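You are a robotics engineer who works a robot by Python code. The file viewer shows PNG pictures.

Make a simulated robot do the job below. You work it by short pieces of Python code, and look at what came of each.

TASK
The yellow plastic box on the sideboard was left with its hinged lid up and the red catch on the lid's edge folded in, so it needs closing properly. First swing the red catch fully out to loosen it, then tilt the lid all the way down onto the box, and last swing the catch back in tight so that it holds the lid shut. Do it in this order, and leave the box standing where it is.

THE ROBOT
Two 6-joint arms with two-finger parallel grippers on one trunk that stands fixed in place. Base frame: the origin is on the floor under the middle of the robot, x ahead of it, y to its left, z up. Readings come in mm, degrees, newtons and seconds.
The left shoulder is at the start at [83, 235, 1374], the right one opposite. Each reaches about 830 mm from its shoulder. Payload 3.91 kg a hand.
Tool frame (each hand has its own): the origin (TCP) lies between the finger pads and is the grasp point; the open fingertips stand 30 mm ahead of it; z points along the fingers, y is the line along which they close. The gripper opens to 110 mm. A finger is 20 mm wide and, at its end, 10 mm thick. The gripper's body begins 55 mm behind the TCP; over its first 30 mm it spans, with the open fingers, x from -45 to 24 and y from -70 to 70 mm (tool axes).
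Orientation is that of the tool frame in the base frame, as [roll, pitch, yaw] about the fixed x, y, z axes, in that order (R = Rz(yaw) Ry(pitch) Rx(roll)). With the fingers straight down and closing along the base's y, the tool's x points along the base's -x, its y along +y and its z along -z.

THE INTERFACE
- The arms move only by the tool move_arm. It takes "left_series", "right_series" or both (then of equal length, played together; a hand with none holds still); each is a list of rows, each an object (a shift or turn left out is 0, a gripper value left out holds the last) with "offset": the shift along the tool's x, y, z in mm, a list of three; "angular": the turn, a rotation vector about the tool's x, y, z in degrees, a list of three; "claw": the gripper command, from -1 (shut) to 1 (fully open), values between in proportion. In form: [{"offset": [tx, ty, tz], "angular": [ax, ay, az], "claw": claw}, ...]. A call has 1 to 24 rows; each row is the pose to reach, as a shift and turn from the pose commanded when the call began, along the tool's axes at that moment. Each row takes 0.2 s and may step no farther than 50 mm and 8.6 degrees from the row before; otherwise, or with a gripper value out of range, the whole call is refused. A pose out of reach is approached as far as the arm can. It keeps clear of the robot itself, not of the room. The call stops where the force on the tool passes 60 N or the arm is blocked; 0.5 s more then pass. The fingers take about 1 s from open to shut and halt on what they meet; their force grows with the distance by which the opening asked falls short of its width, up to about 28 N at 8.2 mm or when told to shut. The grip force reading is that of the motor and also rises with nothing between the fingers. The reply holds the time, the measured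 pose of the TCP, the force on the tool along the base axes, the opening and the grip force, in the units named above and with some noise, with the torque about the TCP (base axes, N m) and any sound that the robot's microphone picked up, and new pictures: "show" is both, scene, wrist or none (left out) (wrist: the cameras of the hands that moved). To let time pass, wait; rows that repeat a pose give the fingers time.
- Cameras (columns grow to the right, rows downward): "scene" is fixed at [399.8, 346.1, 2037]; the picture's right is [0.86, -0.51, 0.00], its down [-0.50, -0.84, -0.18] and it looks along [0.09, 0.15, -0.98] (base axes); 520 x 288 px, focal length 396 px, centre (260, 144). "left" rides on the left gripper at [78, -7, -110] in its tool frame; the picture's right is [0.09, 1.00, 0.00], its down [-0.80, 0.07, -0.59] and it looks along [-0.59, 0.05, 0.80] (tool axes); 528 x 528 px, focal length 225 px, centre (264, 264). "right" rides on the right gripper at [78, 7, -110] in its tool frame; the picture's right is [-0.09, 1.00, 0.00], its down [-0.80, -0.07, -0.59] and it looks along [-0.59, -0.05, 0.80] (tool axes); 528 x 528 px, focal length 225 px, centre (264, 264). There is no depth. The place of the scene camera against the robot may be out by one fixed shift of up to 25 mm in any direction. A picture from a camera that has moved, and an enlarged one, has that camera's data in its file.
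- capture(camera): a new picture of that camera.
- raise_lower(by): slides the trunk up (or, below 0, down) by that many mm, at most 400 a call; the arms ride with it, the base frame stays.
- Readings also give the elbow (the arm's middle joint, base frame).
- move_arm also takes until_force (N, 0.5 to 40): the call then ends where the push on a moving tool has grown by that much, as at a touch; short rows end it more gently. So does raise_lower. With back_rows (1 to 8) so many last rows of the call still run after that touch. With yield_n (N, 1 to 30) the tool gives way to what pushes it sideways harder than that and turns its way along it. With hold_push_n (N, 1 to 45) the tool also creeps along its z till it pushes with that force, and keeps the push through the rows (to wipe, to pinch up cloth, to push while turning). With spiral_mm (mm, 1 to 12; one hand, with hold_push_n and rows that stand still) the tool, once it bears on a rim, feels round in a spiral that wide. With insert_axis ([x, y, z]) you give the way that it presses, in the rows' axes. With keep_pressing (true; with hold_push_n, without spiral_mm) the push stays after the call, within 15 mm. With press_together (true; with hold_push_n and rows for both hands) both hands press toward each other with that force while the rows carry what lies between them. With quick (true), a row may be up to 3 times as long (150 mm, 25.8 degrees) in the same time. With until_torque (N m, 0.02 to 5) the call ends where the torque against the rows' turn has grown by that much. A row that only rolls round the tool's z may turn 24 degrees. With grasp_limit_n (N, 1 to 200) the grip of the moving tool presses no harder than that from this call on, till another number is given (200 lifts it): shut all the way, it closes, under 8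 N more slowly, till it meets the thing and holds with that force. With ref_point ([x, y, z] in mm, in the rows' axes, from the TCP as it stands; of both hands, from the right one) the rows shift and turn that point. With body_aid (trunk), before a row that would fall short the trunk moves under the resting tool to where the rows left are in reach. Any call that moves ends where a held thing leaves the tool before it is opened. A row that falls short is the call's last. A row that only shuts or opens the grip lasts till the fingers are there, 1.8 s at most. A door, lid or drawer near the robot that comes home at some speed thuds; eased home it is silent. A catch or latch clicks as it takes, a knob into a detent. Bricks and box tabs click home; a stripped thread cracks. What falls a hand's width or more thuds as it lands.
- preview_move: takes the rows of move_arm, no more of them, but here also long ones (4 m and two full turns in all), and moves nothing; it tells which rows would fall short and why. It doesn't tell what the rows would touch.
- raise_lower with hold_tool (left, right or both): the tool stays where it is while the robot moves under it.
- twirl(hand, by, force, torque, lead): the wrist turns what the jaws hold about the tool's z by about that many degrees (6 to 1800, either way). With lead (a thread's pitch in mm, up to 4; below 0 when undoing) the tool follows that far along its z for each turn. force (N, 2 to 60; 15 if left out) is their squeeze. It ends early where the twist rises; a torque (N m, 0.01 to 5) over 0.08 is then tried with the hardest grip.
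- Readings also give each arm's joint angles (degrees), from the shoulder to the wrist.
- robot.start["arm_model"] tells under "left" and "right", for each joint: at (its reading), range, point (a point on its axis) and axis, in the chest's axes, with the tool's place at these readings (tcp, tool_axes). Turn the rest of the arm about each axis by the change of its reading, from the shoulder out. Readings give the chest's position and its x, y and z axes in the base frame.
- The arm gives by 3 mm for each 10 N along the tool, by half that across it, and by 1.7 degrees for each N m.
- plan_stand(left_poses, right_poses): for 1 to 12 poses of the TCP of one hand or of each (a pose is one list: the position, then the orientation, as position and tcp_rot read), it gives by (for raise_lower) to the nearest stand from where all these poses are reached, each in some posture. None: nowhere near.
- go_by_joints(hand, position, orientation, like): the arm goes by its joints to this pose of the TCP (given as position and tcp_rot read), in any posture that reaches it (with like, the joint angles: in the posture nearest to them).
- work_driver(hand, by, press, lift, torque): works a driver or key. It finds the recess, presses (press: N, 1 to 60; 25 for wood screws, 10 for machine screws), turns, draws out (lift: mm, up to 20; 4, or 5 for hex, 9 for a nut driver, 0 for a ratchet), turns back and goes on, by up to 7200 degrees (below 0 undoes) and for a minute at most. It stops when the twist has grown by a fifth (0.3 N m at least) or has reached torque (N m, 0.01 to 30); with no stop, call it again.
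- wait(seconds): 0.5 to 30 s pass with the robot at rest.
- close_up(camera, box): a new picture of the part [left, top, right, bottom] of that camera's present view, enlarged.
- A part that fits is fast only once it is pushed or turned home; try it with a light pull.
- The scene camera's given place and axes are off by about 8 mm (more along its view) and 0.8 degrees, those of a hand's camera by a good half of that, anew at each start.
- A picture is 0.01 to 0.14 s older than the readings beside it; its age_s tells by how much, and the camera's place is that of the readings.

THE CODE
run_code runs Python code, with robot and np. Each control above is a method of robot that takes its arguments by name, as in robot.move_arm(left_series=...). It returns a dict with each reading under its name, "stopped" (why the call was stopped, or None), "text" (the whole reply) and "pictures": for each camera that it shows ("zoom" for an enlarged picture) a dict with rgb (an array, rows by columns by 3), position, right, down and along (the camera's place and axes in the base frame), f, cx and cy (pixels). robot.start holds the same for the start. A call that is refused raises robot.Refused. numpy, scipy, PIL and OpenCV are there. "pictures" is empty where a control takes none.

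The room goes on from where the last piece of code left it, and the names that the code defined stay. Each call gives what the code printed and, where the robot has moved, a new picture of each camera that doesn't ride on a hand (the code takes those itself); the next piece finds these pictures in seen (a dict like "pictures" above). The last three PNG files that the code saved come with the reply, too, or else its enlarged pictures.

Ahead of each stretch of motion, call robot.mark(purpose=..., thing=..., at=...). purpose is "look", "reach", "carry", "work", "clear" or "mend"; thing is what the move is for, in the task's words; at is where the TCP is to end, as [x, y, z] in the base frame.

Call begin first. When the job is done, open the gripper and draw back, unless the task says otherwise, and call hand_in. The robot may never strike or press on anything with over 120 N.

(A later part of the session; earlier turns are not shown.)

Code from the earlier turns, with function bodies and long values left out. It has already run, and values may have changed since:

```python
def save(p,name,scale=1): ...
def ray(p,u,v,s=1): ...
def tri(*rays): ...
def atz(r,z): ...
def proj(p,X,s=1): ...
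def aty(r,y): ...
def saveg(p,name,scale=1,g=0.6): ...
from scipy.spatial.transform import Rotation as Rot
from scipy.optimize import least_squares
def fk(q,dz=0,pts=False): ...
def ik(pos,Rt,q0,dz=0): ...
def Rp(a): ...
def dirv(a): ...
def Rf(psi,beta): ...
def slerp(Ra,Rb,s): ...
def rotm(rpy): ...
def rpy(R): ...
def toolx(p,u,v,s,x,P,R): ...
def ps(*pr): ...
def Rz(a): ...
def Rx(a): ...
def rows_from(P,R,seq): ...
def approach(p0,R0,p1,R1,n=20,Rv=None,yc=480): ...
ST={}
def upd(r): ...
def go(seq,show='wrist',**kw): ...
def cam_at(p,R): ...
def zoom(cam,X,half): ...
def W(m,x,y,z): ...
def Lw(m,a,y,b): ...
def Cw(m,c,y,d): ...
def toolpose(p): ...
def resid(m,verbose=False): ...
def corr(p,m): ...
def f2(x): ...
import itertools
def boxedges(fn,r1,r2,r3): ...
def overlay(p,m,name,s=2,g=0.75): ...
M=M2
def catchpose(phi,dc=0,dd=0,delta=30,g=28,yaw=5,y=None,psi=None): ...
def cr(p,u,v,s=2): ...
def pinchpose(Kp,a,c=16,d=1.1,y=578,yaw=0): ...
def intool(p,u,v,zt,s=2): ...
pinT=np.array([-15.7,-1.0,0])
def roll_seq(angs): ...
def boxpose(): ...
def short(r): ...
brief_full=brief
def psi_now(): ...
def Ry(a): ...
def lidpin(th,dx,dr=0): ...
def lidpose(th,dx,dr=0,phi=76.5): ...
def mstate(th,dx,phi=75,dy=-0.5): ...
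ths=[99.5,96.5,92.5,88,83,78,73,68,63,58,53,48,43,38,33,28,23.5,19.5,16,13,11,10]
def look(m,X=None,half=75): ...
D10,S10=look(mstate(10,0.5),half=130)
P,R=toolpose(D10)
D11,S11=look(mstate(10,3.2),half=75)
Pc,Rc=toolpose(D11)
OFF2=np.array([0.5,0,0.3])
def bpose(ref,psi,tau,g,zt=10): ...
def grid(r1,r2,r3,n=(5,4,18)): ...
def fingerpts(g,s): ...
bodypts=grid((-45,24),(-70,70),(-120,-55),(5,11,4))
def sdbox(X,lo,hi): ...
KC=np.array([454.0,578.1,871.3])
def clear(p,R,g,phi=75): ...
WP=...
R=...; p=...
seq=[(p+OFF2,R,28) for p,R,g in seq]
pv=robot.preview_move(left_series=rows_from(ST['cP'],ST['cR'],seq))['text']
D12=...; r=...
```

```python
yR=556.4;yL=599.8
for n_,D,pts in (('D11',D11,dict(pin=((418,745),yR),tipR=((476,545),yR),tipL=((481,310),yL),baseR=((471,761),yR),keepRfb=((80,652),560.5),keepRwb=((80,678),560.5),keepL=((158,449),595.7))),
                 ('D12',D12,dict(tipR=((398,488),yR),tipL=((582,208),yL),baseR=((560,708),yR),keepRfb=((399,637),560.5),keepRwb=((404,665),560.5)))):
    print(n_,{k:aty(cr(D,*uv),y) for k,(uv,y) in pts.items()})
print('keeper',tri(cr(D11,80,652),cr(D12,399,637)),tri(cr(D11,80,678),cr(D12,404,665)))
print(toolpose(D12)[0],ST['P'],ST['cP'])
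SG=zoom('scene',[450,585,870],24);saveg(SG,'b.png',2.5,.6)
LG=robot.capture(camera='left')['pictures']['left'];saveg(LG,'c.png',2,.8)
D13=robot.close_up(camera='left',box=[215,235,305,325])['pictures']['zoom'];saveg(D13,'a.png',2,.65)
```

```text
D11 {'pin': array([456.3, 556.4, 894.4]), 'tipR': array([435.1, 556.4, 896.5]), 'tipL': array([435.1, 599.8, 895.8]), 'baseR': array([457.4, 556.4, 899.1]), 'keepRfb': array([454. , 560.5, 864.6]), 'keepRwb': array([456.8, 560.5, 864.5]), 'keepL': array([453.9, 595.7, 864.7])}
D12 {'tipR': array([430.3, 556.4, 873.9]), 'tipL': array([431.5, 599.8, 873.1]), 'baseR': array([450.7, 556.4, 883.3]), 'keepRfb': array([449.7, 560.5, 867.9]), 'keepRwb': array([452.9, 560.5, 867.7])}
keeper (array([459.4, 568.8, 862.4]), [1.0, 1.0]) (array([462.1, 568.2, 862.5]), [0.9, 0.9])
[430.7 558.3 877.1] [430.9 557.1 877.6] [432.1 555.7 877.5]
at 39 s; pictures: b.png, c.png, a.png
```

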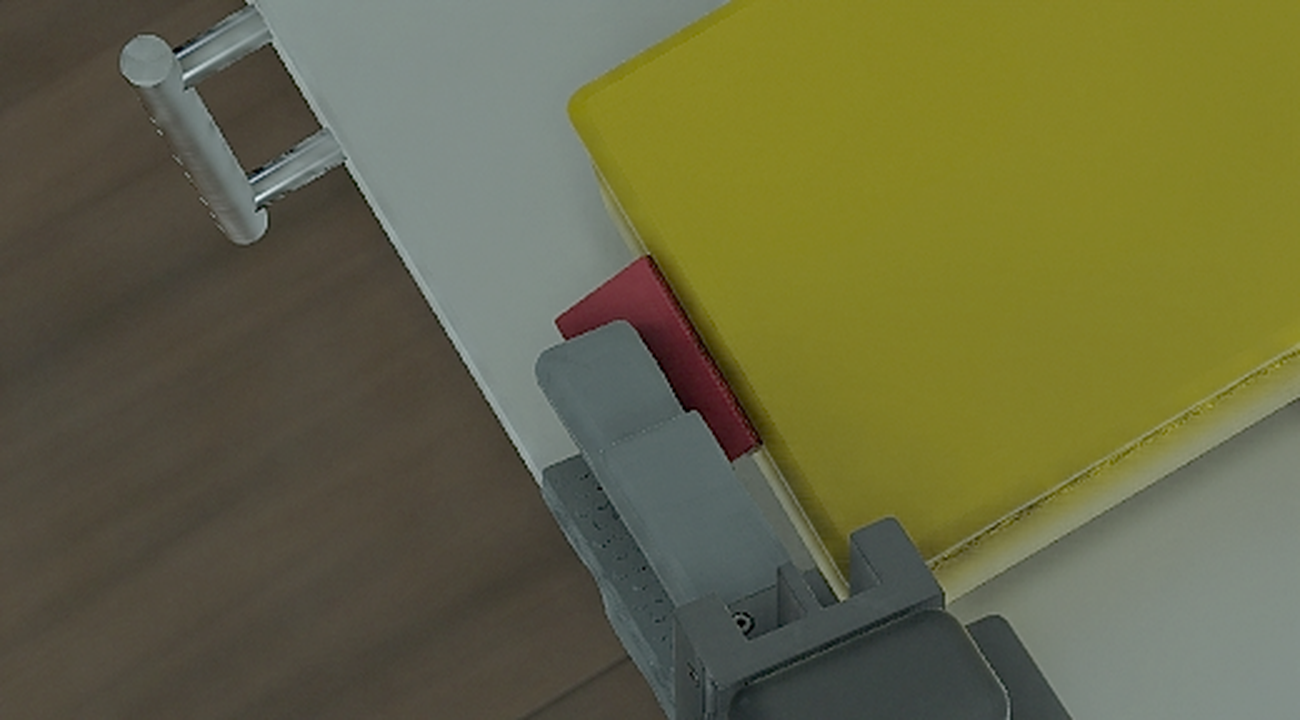

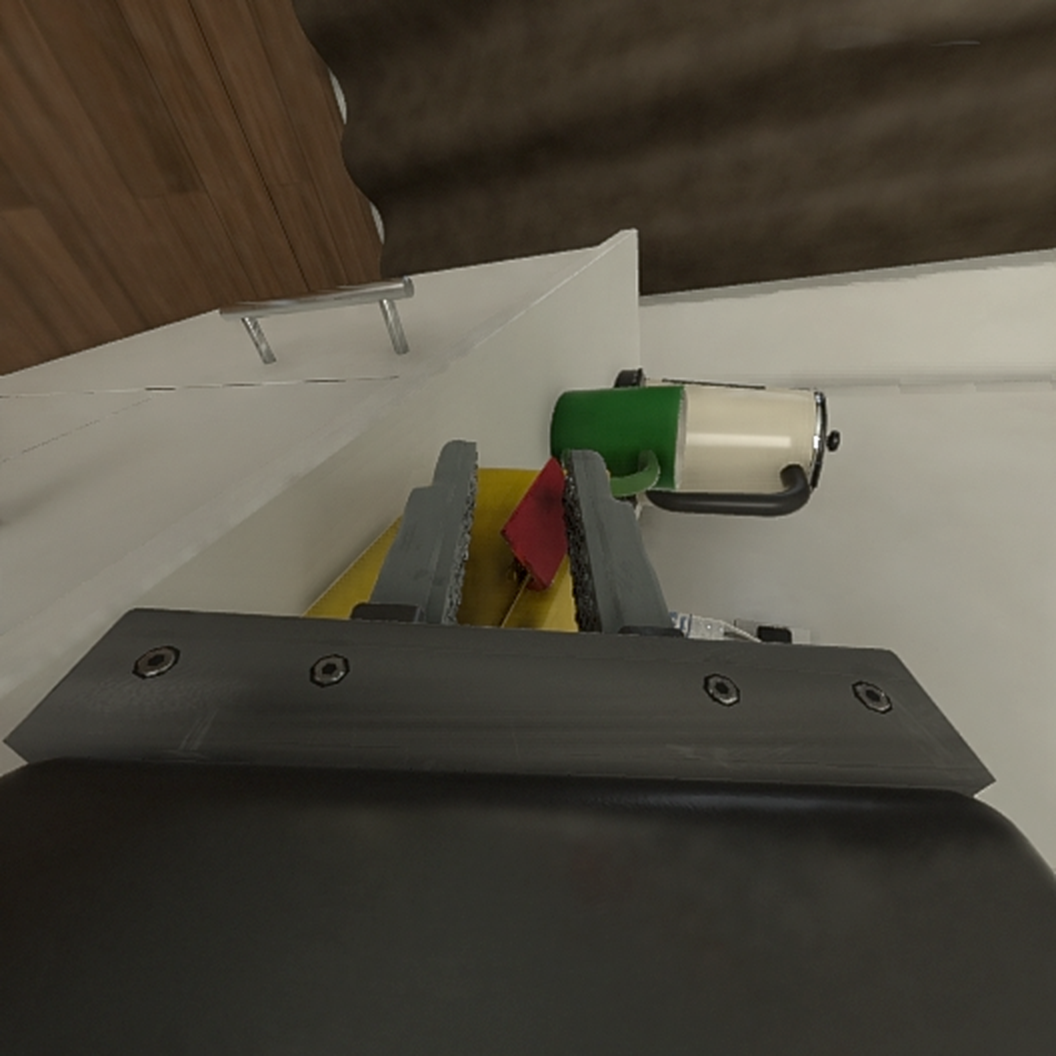

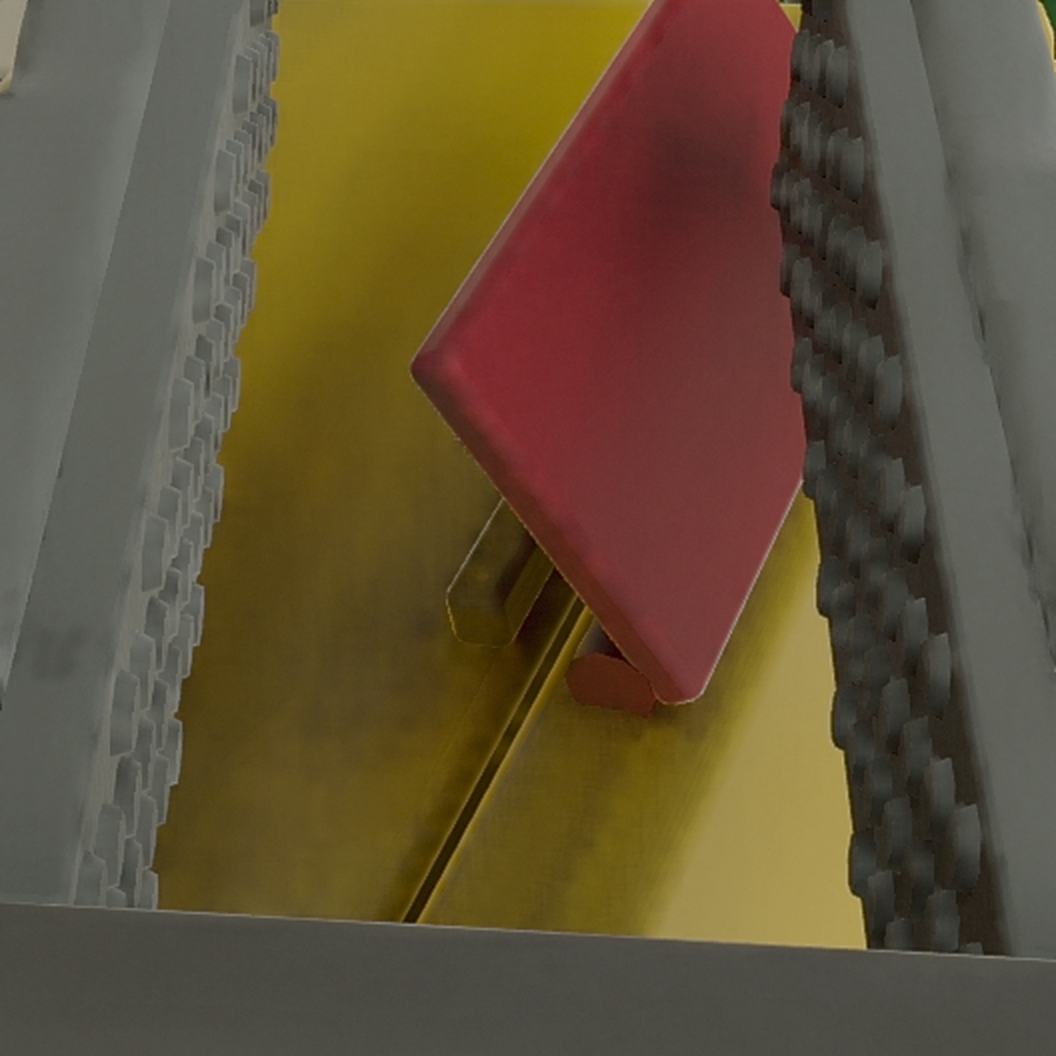

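```python
def pnp(obs,x0=(454,578.1,871.3,75),pri=None):
    def f(x):
        out=[]
        for p,s,uv,(c,y,d) in obs:
            X=x[:3]+c*dirv(x[3]-90)+d*dirv(x[3])+[0,y,0]
            cc=corr(p,M);o,dd=ray(cc,*uv,s);e=(X-o)-dd*((X-o)@dd);out+=[e@cc['right']/.3,e@cc['down']/.3]
        out.append((x[1]-x0[1])/3)
        return out
    s=least_squares(f,np.array(x0,float));return s.x,np.round(s.fun*.3,1)
x,e=pnp([(D13,2,(430,360),(21,-21.5,4.3)),(D12,2,(582,208),(21,21.5,4.3)),(D13,2,(701,697),(-2.2,-21.5,4.3)),(D13,2,(610,685),(0,-21.7,0))]);print(x,e)
x1,e=pnp([(D11,2,(476,545),(21,-21.5,4.3)),(D11,2,(481,310),(21,21.5,4.3)),(D11,2,(471,761),(-2.2,-21.5,4.3)),(D11,2,(418,745),(0,-21.7,0))],(456,578.1,894,83));print(x1,e)
yk=x[1]-17.6
print('keeper',[aty(cr(D13,*uv),yk) for uv in ((447,598),(458,641),(512,645))])
def atx(r,x):
    o,d=r; return o+d*(x-o[0])/d[0]
xw=aty(cr(D13,458,641),yk)[0]
print('seam',[atx(cr(D13,*uv),xw) for uv in ((402,918),(418,921),(575,603),(585,610))],'lid top',atx(cr(D13,655,930),xw+2))
print('scene tipL',atz(cr(SG,553,320,2.5),871),'baseL',atz(cr(SG,649,253,2.5),877),'baseR',atz(cr(SG,762,445,2.5),877))
print('pin in commanded frame',x[:3]+ST['cP']-toolpose(D12)[0],'reading frame',x[:3]+ST['P']-toolpose(D12)[0])
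```

```text
[453.3 580.6 877.4  63.3] [ 0.3 -0.  -0.3 -0.2 -0.   0.1  0.1  0.1  0.3]
[456.7 578.6 894.6  82.8] [-0.3 -0.3  0.3  0.1 -0.2  0.2  0.2 -0.   0.1]
keeper [array([452.7, 563. , 866.3]), array([455.9, 563. , 866.2]), array([455.6, 563. , 869.6])]
seam [array([455.9, 544.1, 871.5]), array([455.9, 544.1, 872.3]), array([455.9, 567.2, 871.6]), array([455.9, 566.7, 872.4])] lid top [457.9 547.8 883.2]
scene tipL [434.2 600.1 871. ] baseL [456.8 600.6 877. ] baseR [456.3 556.4 877. ]
pin in commanded frame [454.7 577.9 877.9] reading frame [453.5 579.4 877.9]
at 39 s; pictures: none, as the robot has not moved
```

```python
KC=np.array([454.3,578.2,877.2]);ZL=882.5
def clear(p,R,g,phi=63):
    out={}
    for n_,pts in (('B',fingerpts(g,-1)),('A',fingerpts(g,1)),('body',bodypts)):
        X=p+pts@R.T;e=X-KC
        C=np.c_[e@dirv(phi-90),e[:,1],e@dirv(phi)]
        dc=min(sdbox(C,(-2.5,-21.7,1.3),(21.2,21.7,4.5)).min(),sdbox(C,(12,-18,-2.3),(15,18,1.3)).min())
        db=min(sdbox(e,(2.5,-57.6,-73),(153,57.6,ZL-KC[2])).min(),sdbox(e,(-.6,-18,-11),(3,18,-7.5)).min())
        out[n_]=(round(float(dc),1),round(float(db),1),round(float(X[:,2].min()-805),1))
    return out
AC=np.array([-10,14,30.]);BC=np.array([-10,-14,30.])
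A0=ST['cP']+ST['cR']@AC;print(A0,clear(ST['cP'],ST['cR'],28))
BETA=35
RW=Rf(77,BETA)
from scipy.interpolate import CubicSpline
kn=[0,.2,.45,.7,1]
cs=CubicSpline(kn,[A0,A0+[-3,0,4],[443,582,886],[452,580,889],[468,578,886.5]],bc_type='natural')
seqW=[];n=13;q=np.array(ST['r']['left_joint angles']);prev=ST['cR']
for i in range(1,n+1):
    s=i/n;s=0.5*s+0.5*s*s*(3-2*s);sr=1-(1-s)**1.35;R=slerp(ST['cR'],RW,sr);p=cs(s)-R@AC
    q,e=ik(p-[5,0,0],R,q,-178)
    seqW.append((p,R));print(cs(s),round(np.degrees(Rot.from_matrix(prev.T@R).magnitude()),1),clear(p,R,28),q[4:]);prev=R
tail=[]
for psi in (77,70,60,50,42,36):
    R=Rf(psi,BETA);p=np.array([468,578,ZL])-R@AC;tail.append((p,R));q,e=ik(p-[5,0,0],R,q,-178)
    b=p+R@BC-KC;rr=np.hypot(b[0],b[2]);ph=np.degrees(np.arctan2(b[2],-b[0])-np.arcsin(4.5/rr))+90
    print(psi,'c',round(np.sqrt(rr**2-4.5**2),1),'phi',round(ph,1),clear(p,R,28,ph),q[4:])
print(robot.preview_move(left_series=rows_from(ST['cP'],ST['cR'],seqW+tail))['text'])
```

```text
[445.4 587.6 876.7] {'B': (7.1, 17.1, 37.6), 'A': (-0.9, 9.4, 71.7), 'body': (54.7, 20.6, 19.0)}
[444.6 587.8 877.6] 4.1 {'B': (6.1, 19.3, 39.2), 'A': (0.3, 9.8, 72.6), 'body': (54.7, 21.1, 20.3)} [ -40.1 -100.7  -30.6]
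[443.6 588.  878.9] 5.3 {'B': (5.4, 22.4, 41.7), 'A': (1.8, 10.3, 73.9), 'body': (55.1, 22.5, 22.7)} [ -38.3 -100.7  -35.7]
[442.6 587.8 880.4] 6.2 {'B': (7.2, 26.0, 44.9), 'A': (3.6, 10.9, 75.4), 'body': (56.3, 24.2, 26.5)} [ -36.1 -100.8  -41.7]
[441.9 586.4 882.2] 6.7 {'B': (9.8, 28.9, 48.8), 'A': (5.6, 11.4, 77.2), 'body': (58.8, 26.8, 32.0)} [ -33.6 -101.2  -48.3]
[441.9 584.1 884.1] 7.0 {'B': (11.8, 31.1, 53.4), 'A': (7.3, 11.6, 79.1), 'body': (62.2, 30.9, 38.9)} [ -31.  -101.9  -55.1]
[443. 582. 886.] 6.9 {'B': (12.0, 32.1, 58.2), 'A': (8.5, 11.3, 81.0), 'body': (65.5, 34.4, 46.8)} [ -28.2 -102.6  -61.7]
[445.7 580.7 887.7] 6.6 {'B': (11.1, 31.6, 62.8), 'A': (8.7, 10.3, 82.7), 'body': (67.5, 36.9, 55.2)} [ -25.4 -103.3  -68. ]
[449.4 580.2 888.7] 6.0 {'B': (9.9, 29.8, 66.8), 'A': (8.0, 8.9, 83.7), 'body': (68.6, 38.3, 63.1)} [ -22.8 -103.8  -73.6]
[453.6 579.8 889. ] 5.3 {'B': (8.9, 27.4, 69.7), 'A': (6.7, 7.2, 84.0), 'body': (69.0, 39.2, 69.9)} [ -20.7 -104.2  -78.6]
[457.9 579.4 888.6] 4.4 {'B': (8.2, 24.5, 71.6), 'A': (7.2, 6.1, 83.6), 'body': (69.2, 39.7, 75.2)} [ -19.1 -104.4  -82.8]
[461.9 578.8 887.9] 3.3 {'B': (7.0, 21.5, 72.6), 'A': (9.3, 5.4, 82.9), 'body': (68.8, 39.6, 79.0)} [ -18.  -104.4  -86.1]
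[465.4 578.4 887.1] 2.2 {'B': (5.7, 18.6, 73.0), 'A': (11.9, 4.6, 82.1), 'body': (68.4, 39.2, 81.3)} [ -17.5 -104.4  -88.3]
[468.  578.  886.5] 1.0 {'B': (4.3, 16.1, 73.0), 'A': (13.9, 4.0, 81.5), 'body': (68.1, 38.8, 82.2)} [ -17.3 -104.3  -89.4]
77 c 12.9 phi 66.5 {'B': (0.0, 14.5, 69.0), 'A': (12.3, 0.0, 77.5), 'body': (66.2, 36.9, 78.2)} [ -17.7 -103.7  -89.3]
70 c 12.5 phi 51.5 {'B': (0.0, 12.4, 64.5), 'A': (12.7, 0.0, 77.5), 'body': (65.1, 36.3, 67.6)} [-17.5 -99.6 -82.2]
60 c 12.9 phi 31.3 {'B': (0.0, 9.9, 58.5), 'A': (12.9, 0.0, 77.5), 'body': (63.4, 35.7, 52.9)} [-18.8 -93.2 -72.2]
50 c 14.2 phi 13.8 {'B': (-0.0, 7.3, 53.1), 'A': (12.7, 0.0, 77.5), 'body': (61.9, 35.2, 38.9)} [-22.  -86.2 -62. ]
42 c 15.7 phi 2.0 {'B': (0.0, 6.3, 49.3), 'A': (12.0, 0.0, 77.5), 'body': (60.7, 34.9, 28.5)} [-25.8 -80.4 -53.7]
36 c 17.0 phi -5.8 {'B': (-0.0, 5.3, 46.8), 'A': (11.3, 0.0, 77.5), 'body': (60.0, 34.3, 21.3)} [-29.3 -76.1 -47.1]
every row is in reach
at 39 s; pictures: scene
```

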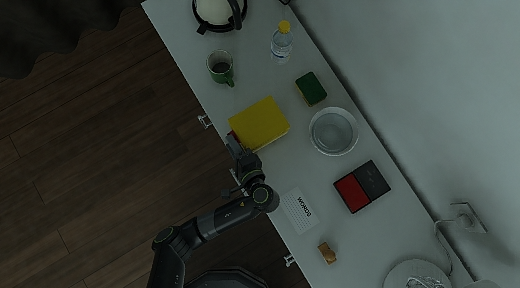

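```python
robot.mark(purpose='reach',thing='red catch',at=[float(x) for x in seqW[-1][0]])
r=go(seqW,show='none')
def mclosed(phi,k=None):
    k=KC if k is None else k
    return dict(M,xf=k[0]+2.5,xb=k[0]+152.5,kx=k[0],kz=k[2],th=0,by=k[1],yaw=0,phi=phi,zr=k[2]-5.8,zt=k[2]-71,b0=-5,b1=5.3,a1=-2.5)
D14,S14=look(mclosed(63),X=KC,half=55);print(toolpose(D14)[0]-ST['cP'])
saveg(D14,'c.png',2,.75)
```

```text
{'position': [449.7, 560.7, 908.1], 'wrist_force': [0.2, 0.6, 0.1], 'moment': [-0.01, 0.0, 0.02], 'grip_width': 28.0} None []
err [1.1 1.5 0. ] [-0.1 -0.  -0.5]
[-2.4  0.  -0.7]
at 42 s; pictures: scene, a.png, b.png, c.png
```

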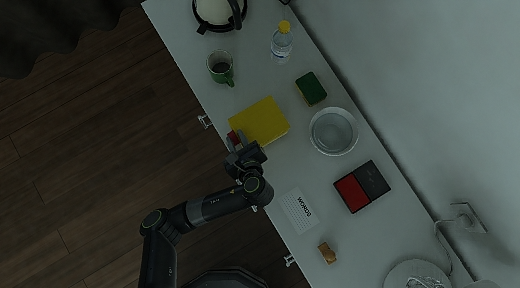

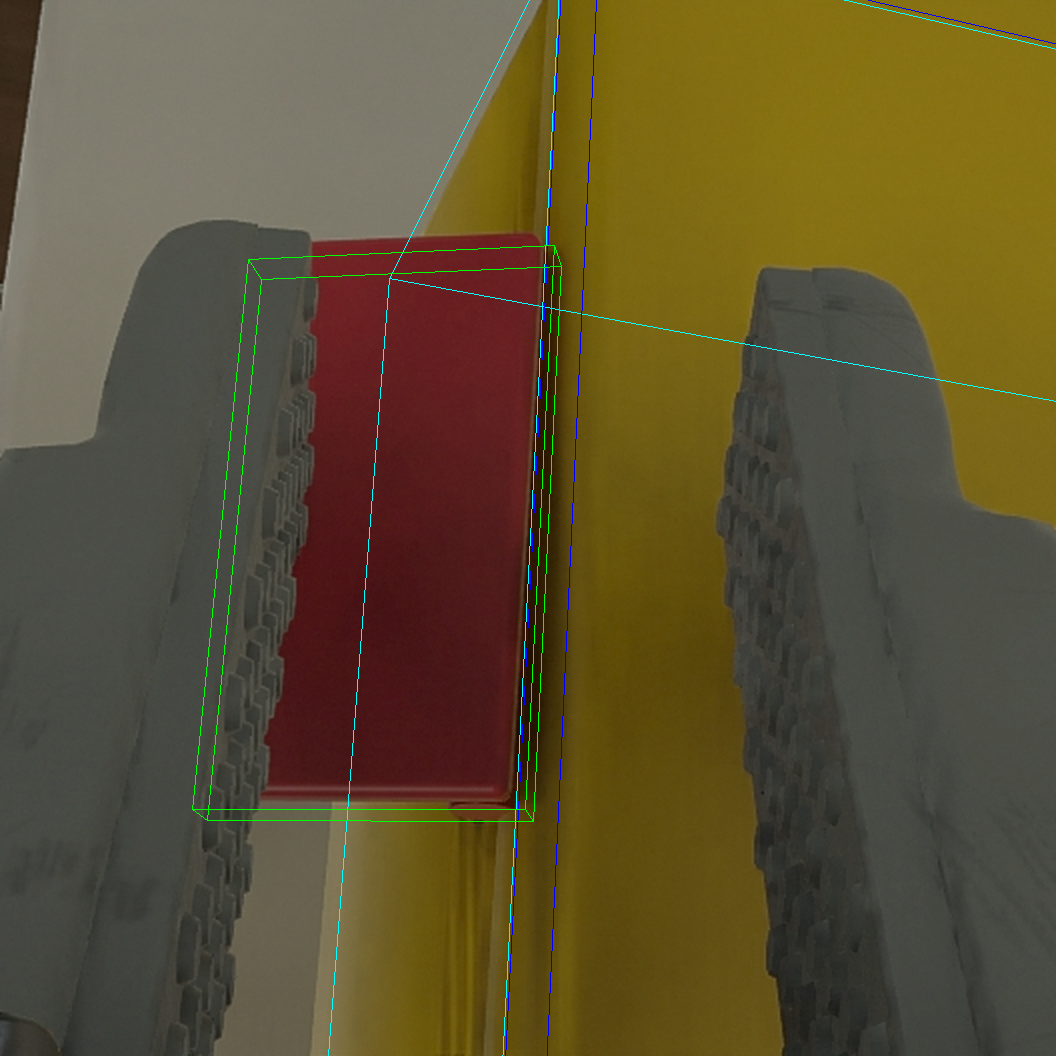

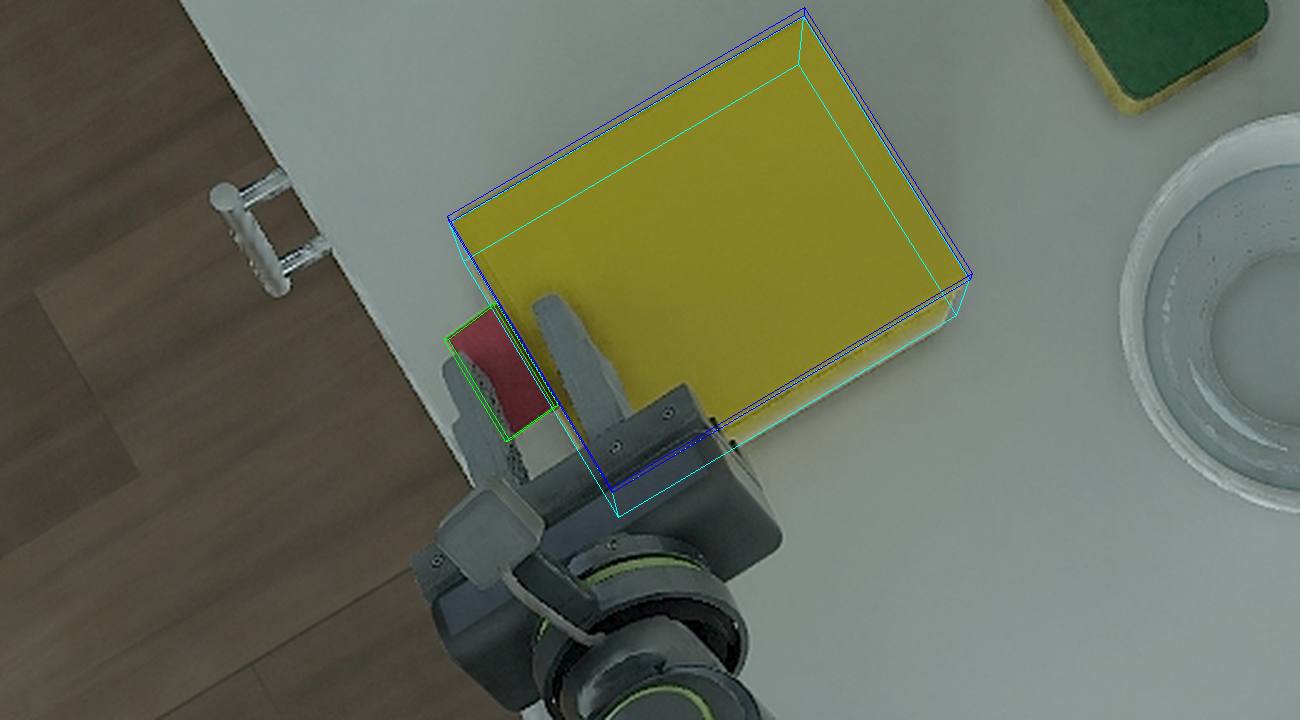

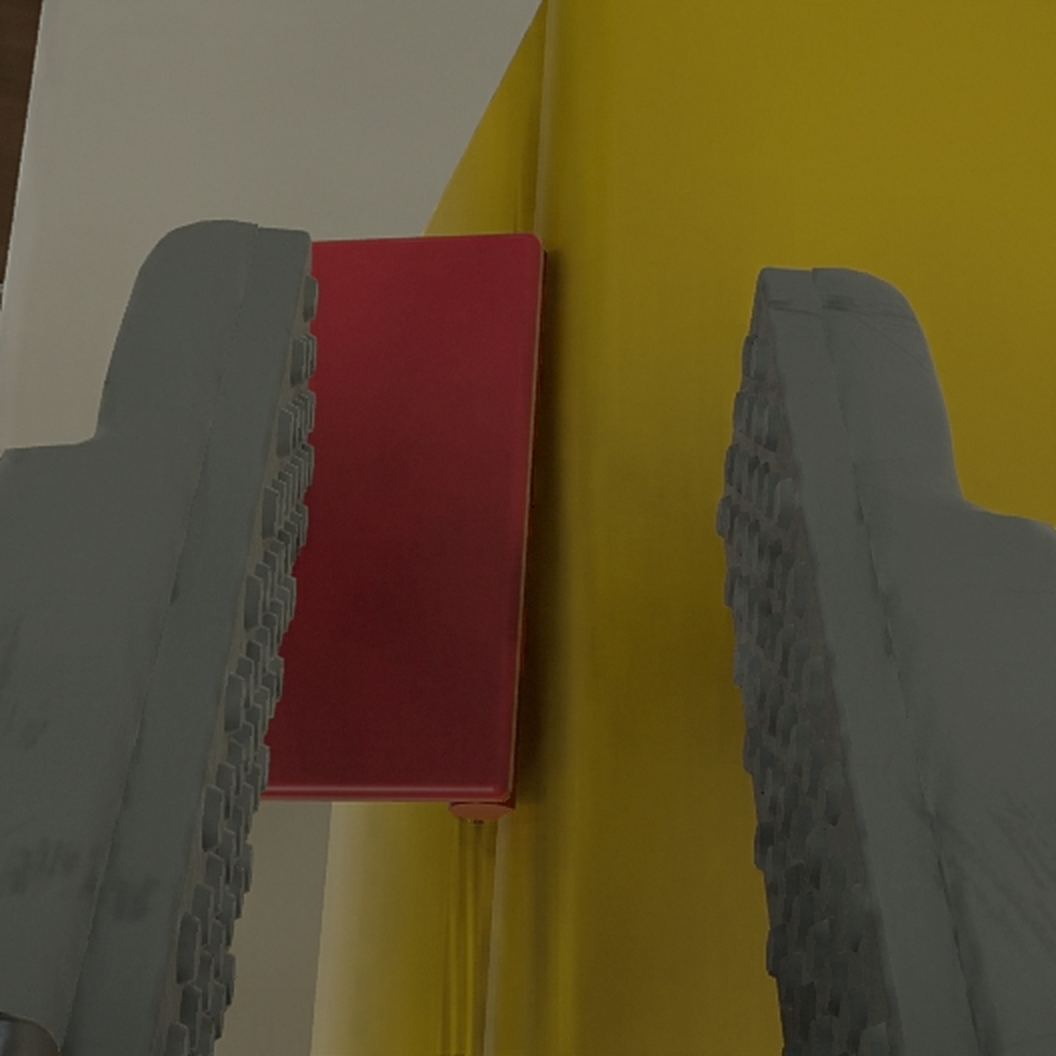

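```python
Aw=ST['cP']+ST['cR']@AC
Re=Rf(38,BETA);robot.mark(purpose='work',thing='red catch',at=[float(x) for x in Aw-[0,0,5.5]-Re@AC])
def wr(psi,dz,dx=0): 
    R=Rf(psi,BETA);return Aw+[dx,0,-dz]-R@AC,R
r=go([wr(77,2),wr(77,4),wr(77,5.2)],show='none')
D15,S15=look(mclosed(63),X=KC,half=55)
```

```text
{'position': [448.8, 561.6, 904.2], 'wrist_force': [-0.7, 0.5, 0.6], 'moment': [0.04, -0.04, -0.03], 'grip_width': 28.1} None []
err [0.2 2.4 1.3] [ 0.1 -0.  -0.4]
at 43 s; pictures: scene, a.png, b.png
```

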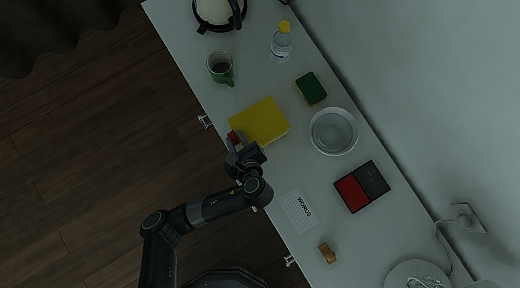

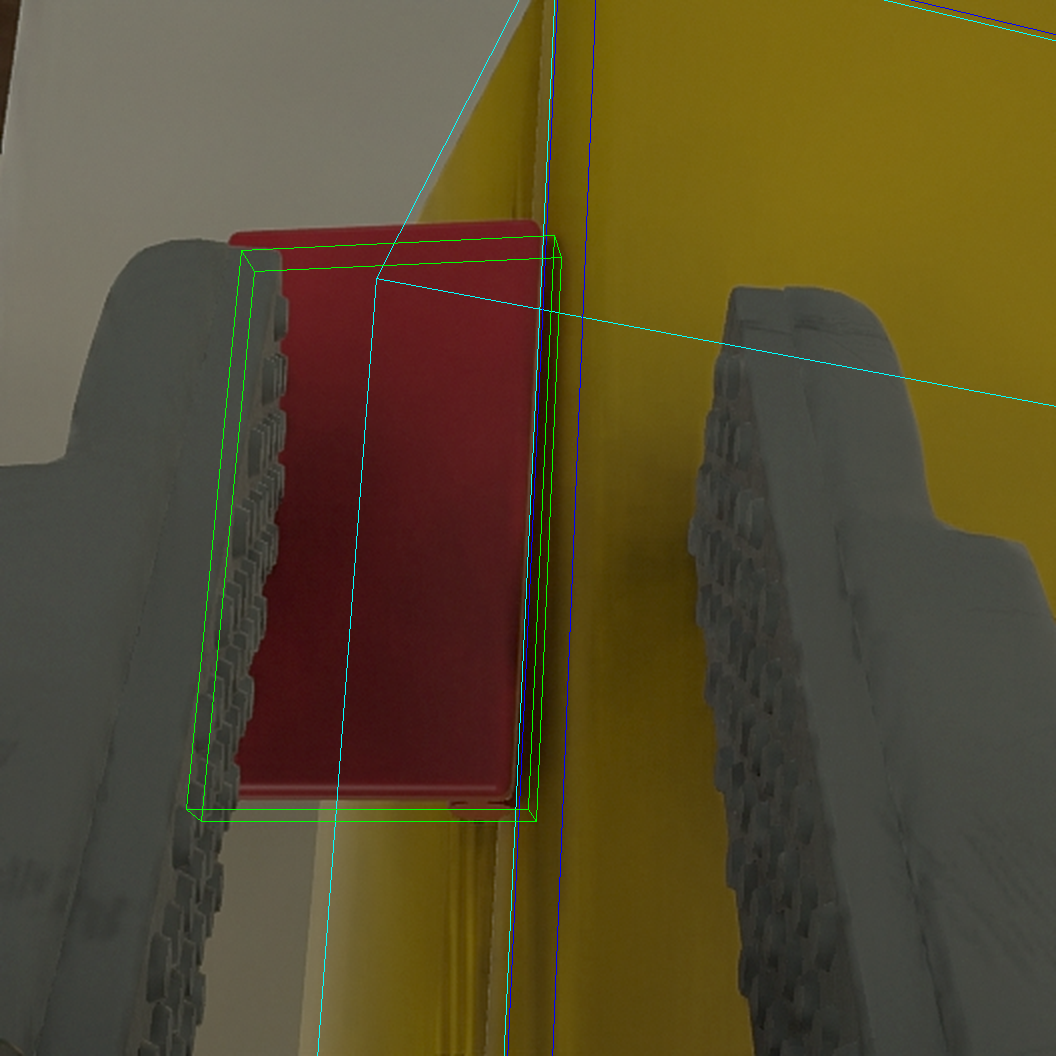

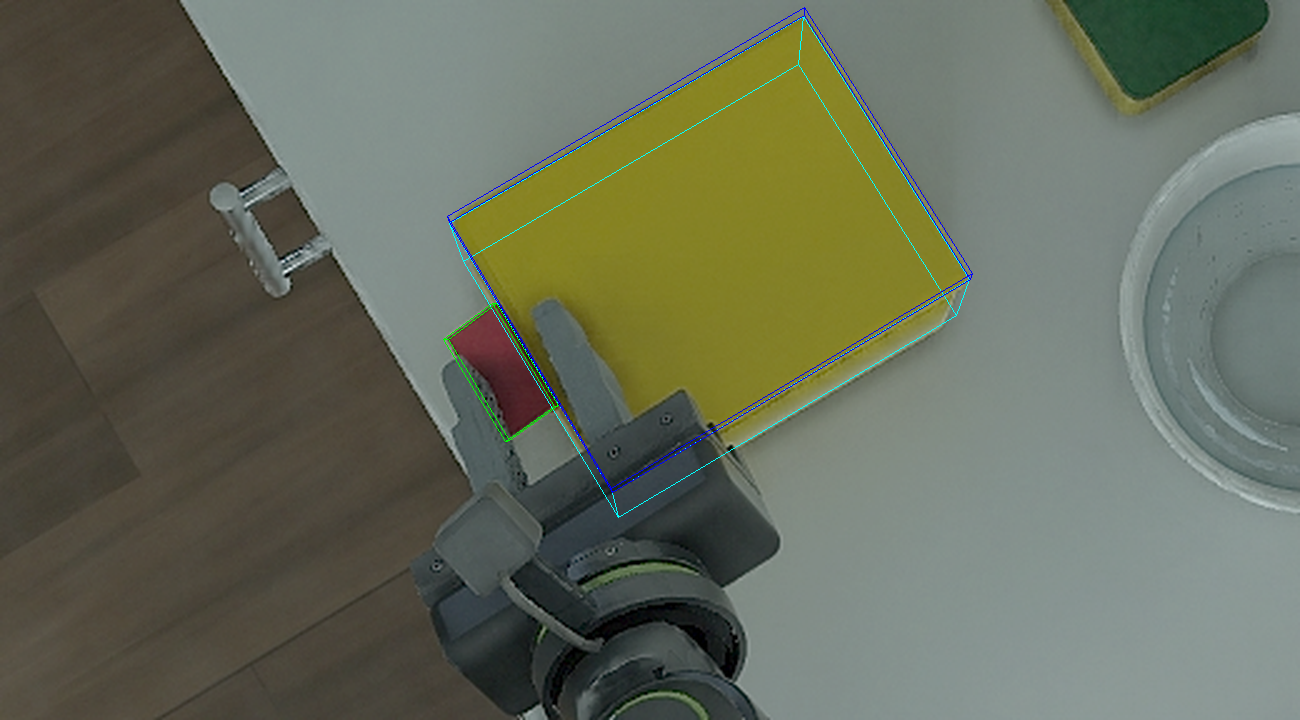

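```python
x,e=pnp([(D15,2,(229,233),(21.2,21.7,4.4)),(D15,2,(539,219),(-2.4,21.7,4.4)),(D15,2,(508,788),(-2.4,-21.7,4.4)),(D15,2,(482,812),(0,-21.7,0))],(454,578,877,63));print(x,e)
P,R=toolpose(D15);print('A-pin',P+R@AC-x[:3],'B-pin',P+R@BC-x[:3])
DZ=5.2
for k in range(4):
    f=ST['r']['left_wrist_force'][2]
    if f>5: break
    DZ+=2.0 if f<2 else 1.0
    r=go([wr(77,DZ)],show='none')
print(DZ)
```

```text
[453.  579.5 876.8  63.5] [-0.2  0.  -0.1  0.   0.1  0.2  0.2 -0.2  0.1]
A-pin [11.8 -2.   4.9] B-pin [-15.5  -1.8  -1.5]
{'position': [448.5, 559.7, 904.2], 'wrist_force': [0.4, 0.9, 5.5], 'moment': [0.09, -0.11, 0.0], 'grip_width': 28.1} None []
err [-0.1  0.5  3.3] [ 0.2 -0.2 -0.4]
7.2
at 44 s; pictures: scene
```

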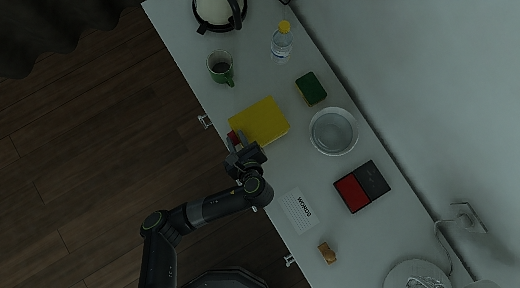

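```python
DZ=7.8
r=go([wr(a,DZ) for a in (75,71,66,61,56,52,49,47)],show='none');brief_full(r)
D16,S16=look(mclosed(15),X=KC-[0,0,5],half=55);saveg(D16,'c.png',2,.7)
```

```text
{'position': [439.4, 559.8, 890.4], 'wrist_force': [0.0, 0.3, 5.5], 'moment': [0.09, -0.14, 0.0], 'grip_width': 28.6} None []
err [-1.   0.6  2.7] [-0.  -0.  -0.2]
t: 45.7
left_position: [439.4, 559.8, 890.4]
left_tcp_rot: [121.6, -36.8, 134.0]
left_wrist_force: [0.0, 0.3, 5.5]
left_moment: [0.09, -0.14, 0.0]
left_grip_width: 28.6
left_grasp_force: 2.2
left_joint angles: [-3.5, 38.7, 0.0, 111.0, -23.0, -83.5, -58.6]
left_elbow: [77.0, 453.4, 919.0]
left joints allow a turn about the tool's z of: [110.0, -230.0]
trunk travel left (down, up): [-690.0, 250.0]
chest position: [3.7, 0.1, 1195.8]
at 46 s; pictures: scene, a.png, b.png, c.png
```

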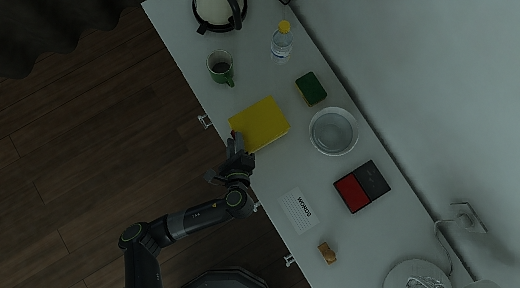

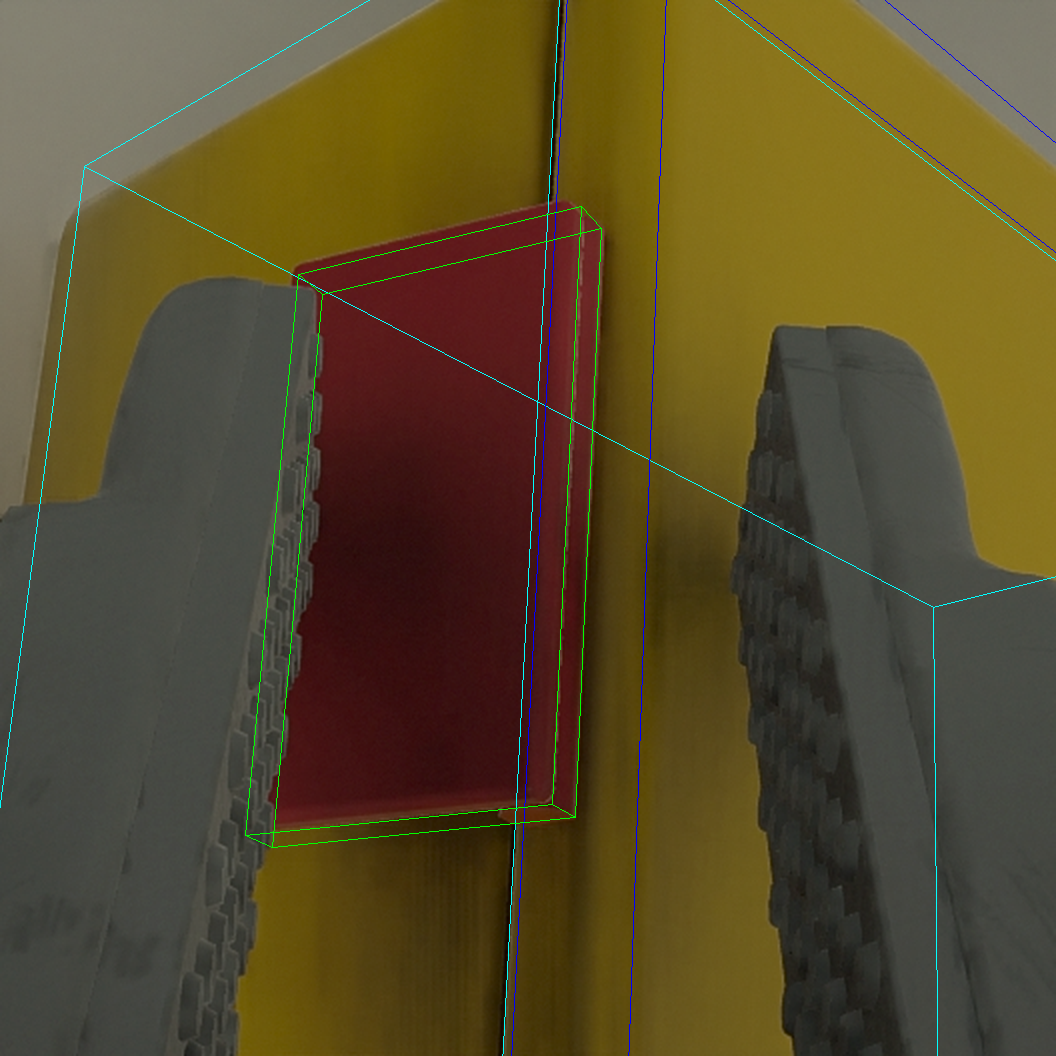

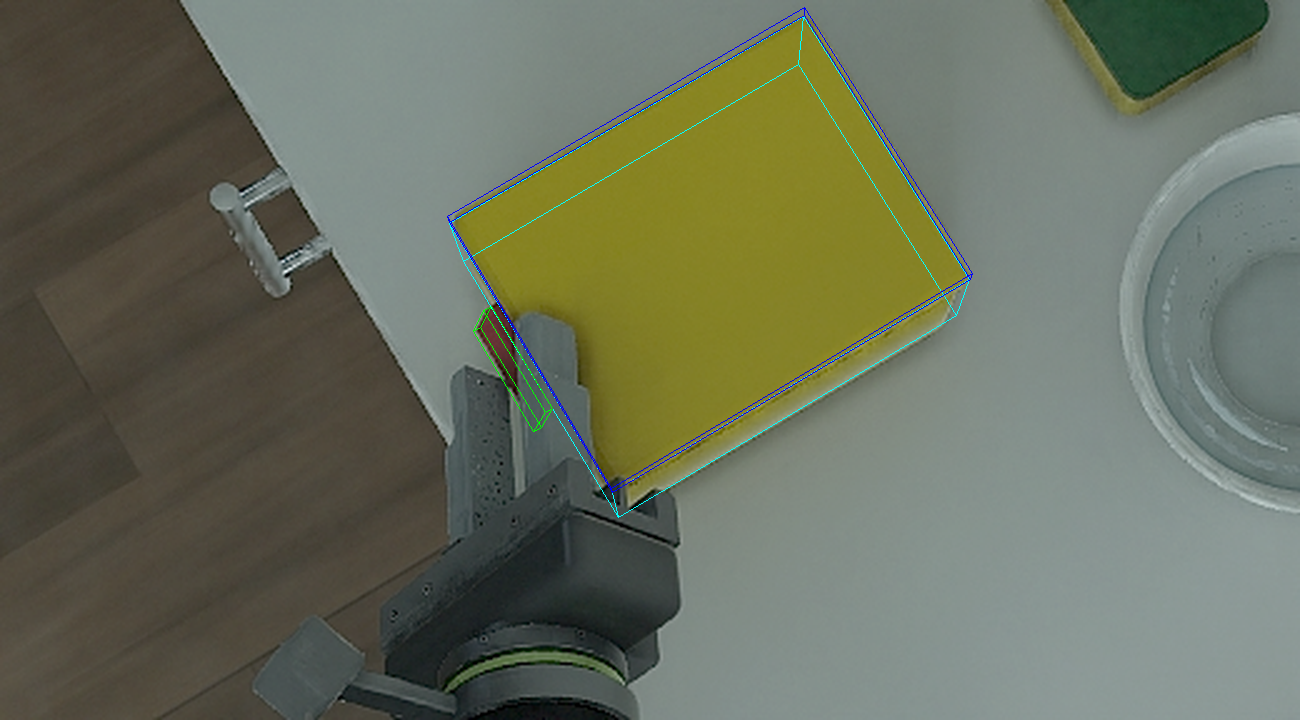

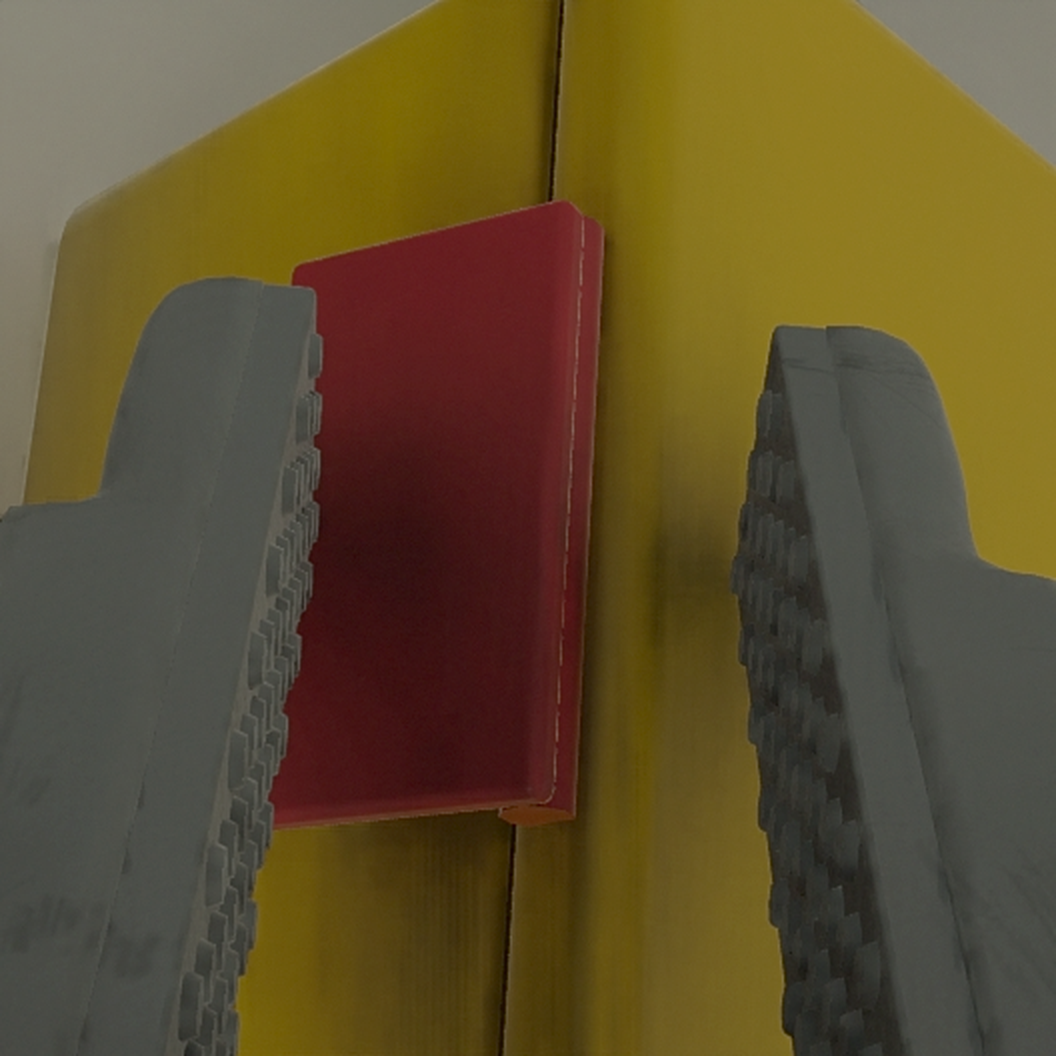

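```python
x,e=pnp([(D16,2,(294,265),(21.2,21.7,4.4)),(D16,2,(567,199),(-2.4,21.7,4.4)),(D16,2,(532,793),(-2.4,-21.7,4.4)),(D16,2,(533,814),(0,-21.7,0))],(454,578,877,15));print(x,e)
P,R=toolpose(D16);print('A-pin',P+R@AC-x[:3],'B-pin',P+R@BC-x[:3])
def wr2(psi,dz,gc,g,dx=0):
    R=Rf(psi,BETA);return Aw+[dx,0,-dz]-R@np.array([-10,gc/2,30]),R,g
r=go([wr2(46.5,8.3,28,24.6),wr2(45.5,8.4,26.5,24.6),wr2(44,8.5,24.6,24.6),wr2(42,8.5,24.6,24.6),wr2(40,8.5,24.6,24.6),wr2(38.5,8.5,24.6,24.6)],show='none');brief_full(r)
D17,S17=look(mclosed(0),X=KC-[0,0,5],half=55);saveg(D17,'c.png',2,.7)
```

```text
[453.9 579.2 876.2  13.8] [-0.3  0.2 -0.1 -0.1  0.2 -0.1  0.2 -0.   0.1]
A-pin [12.3 -2.5  4.7] B-pin [ -8.1  -2.3 -14.5]
{'position': [439.1, 560.4, 888.2], 'wrist_force': [0.0, -0.2, 7.3], 'moment': [0.14, -0.12, 0.06], 'grip_width': 25.6} None ['heard: click']
err [-1.4  1.2  4. ] [ 0.2 -0.1  0.1]
t: 47.1
left_position: [439.1, 560.4, 888.2]
left_tcp_rot: [114.3, -30.7, 138.4]
left_wrist_force: [0.0, -0.2, 7.3]
left_moment: [0.14, -0.12, 0.06]
left_grip_width: 25.6
left_grasp_force: 3.6
left_joint angles: [-5.6, 37.3, 0.0, 110.6, -27.9, -77.8, -49.7]
left_elbow: [70.5, 445.3, 918.6]
left joints allow a turn about the tool's z of: [120.0, -220.0]
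trunk travel left (down, up): [-690.0, 250.0]
chest position: [3.4, -0.1, 1195.9]
heard: click
at 47 s; pictures: scene, a.png, b.png, c.png
```

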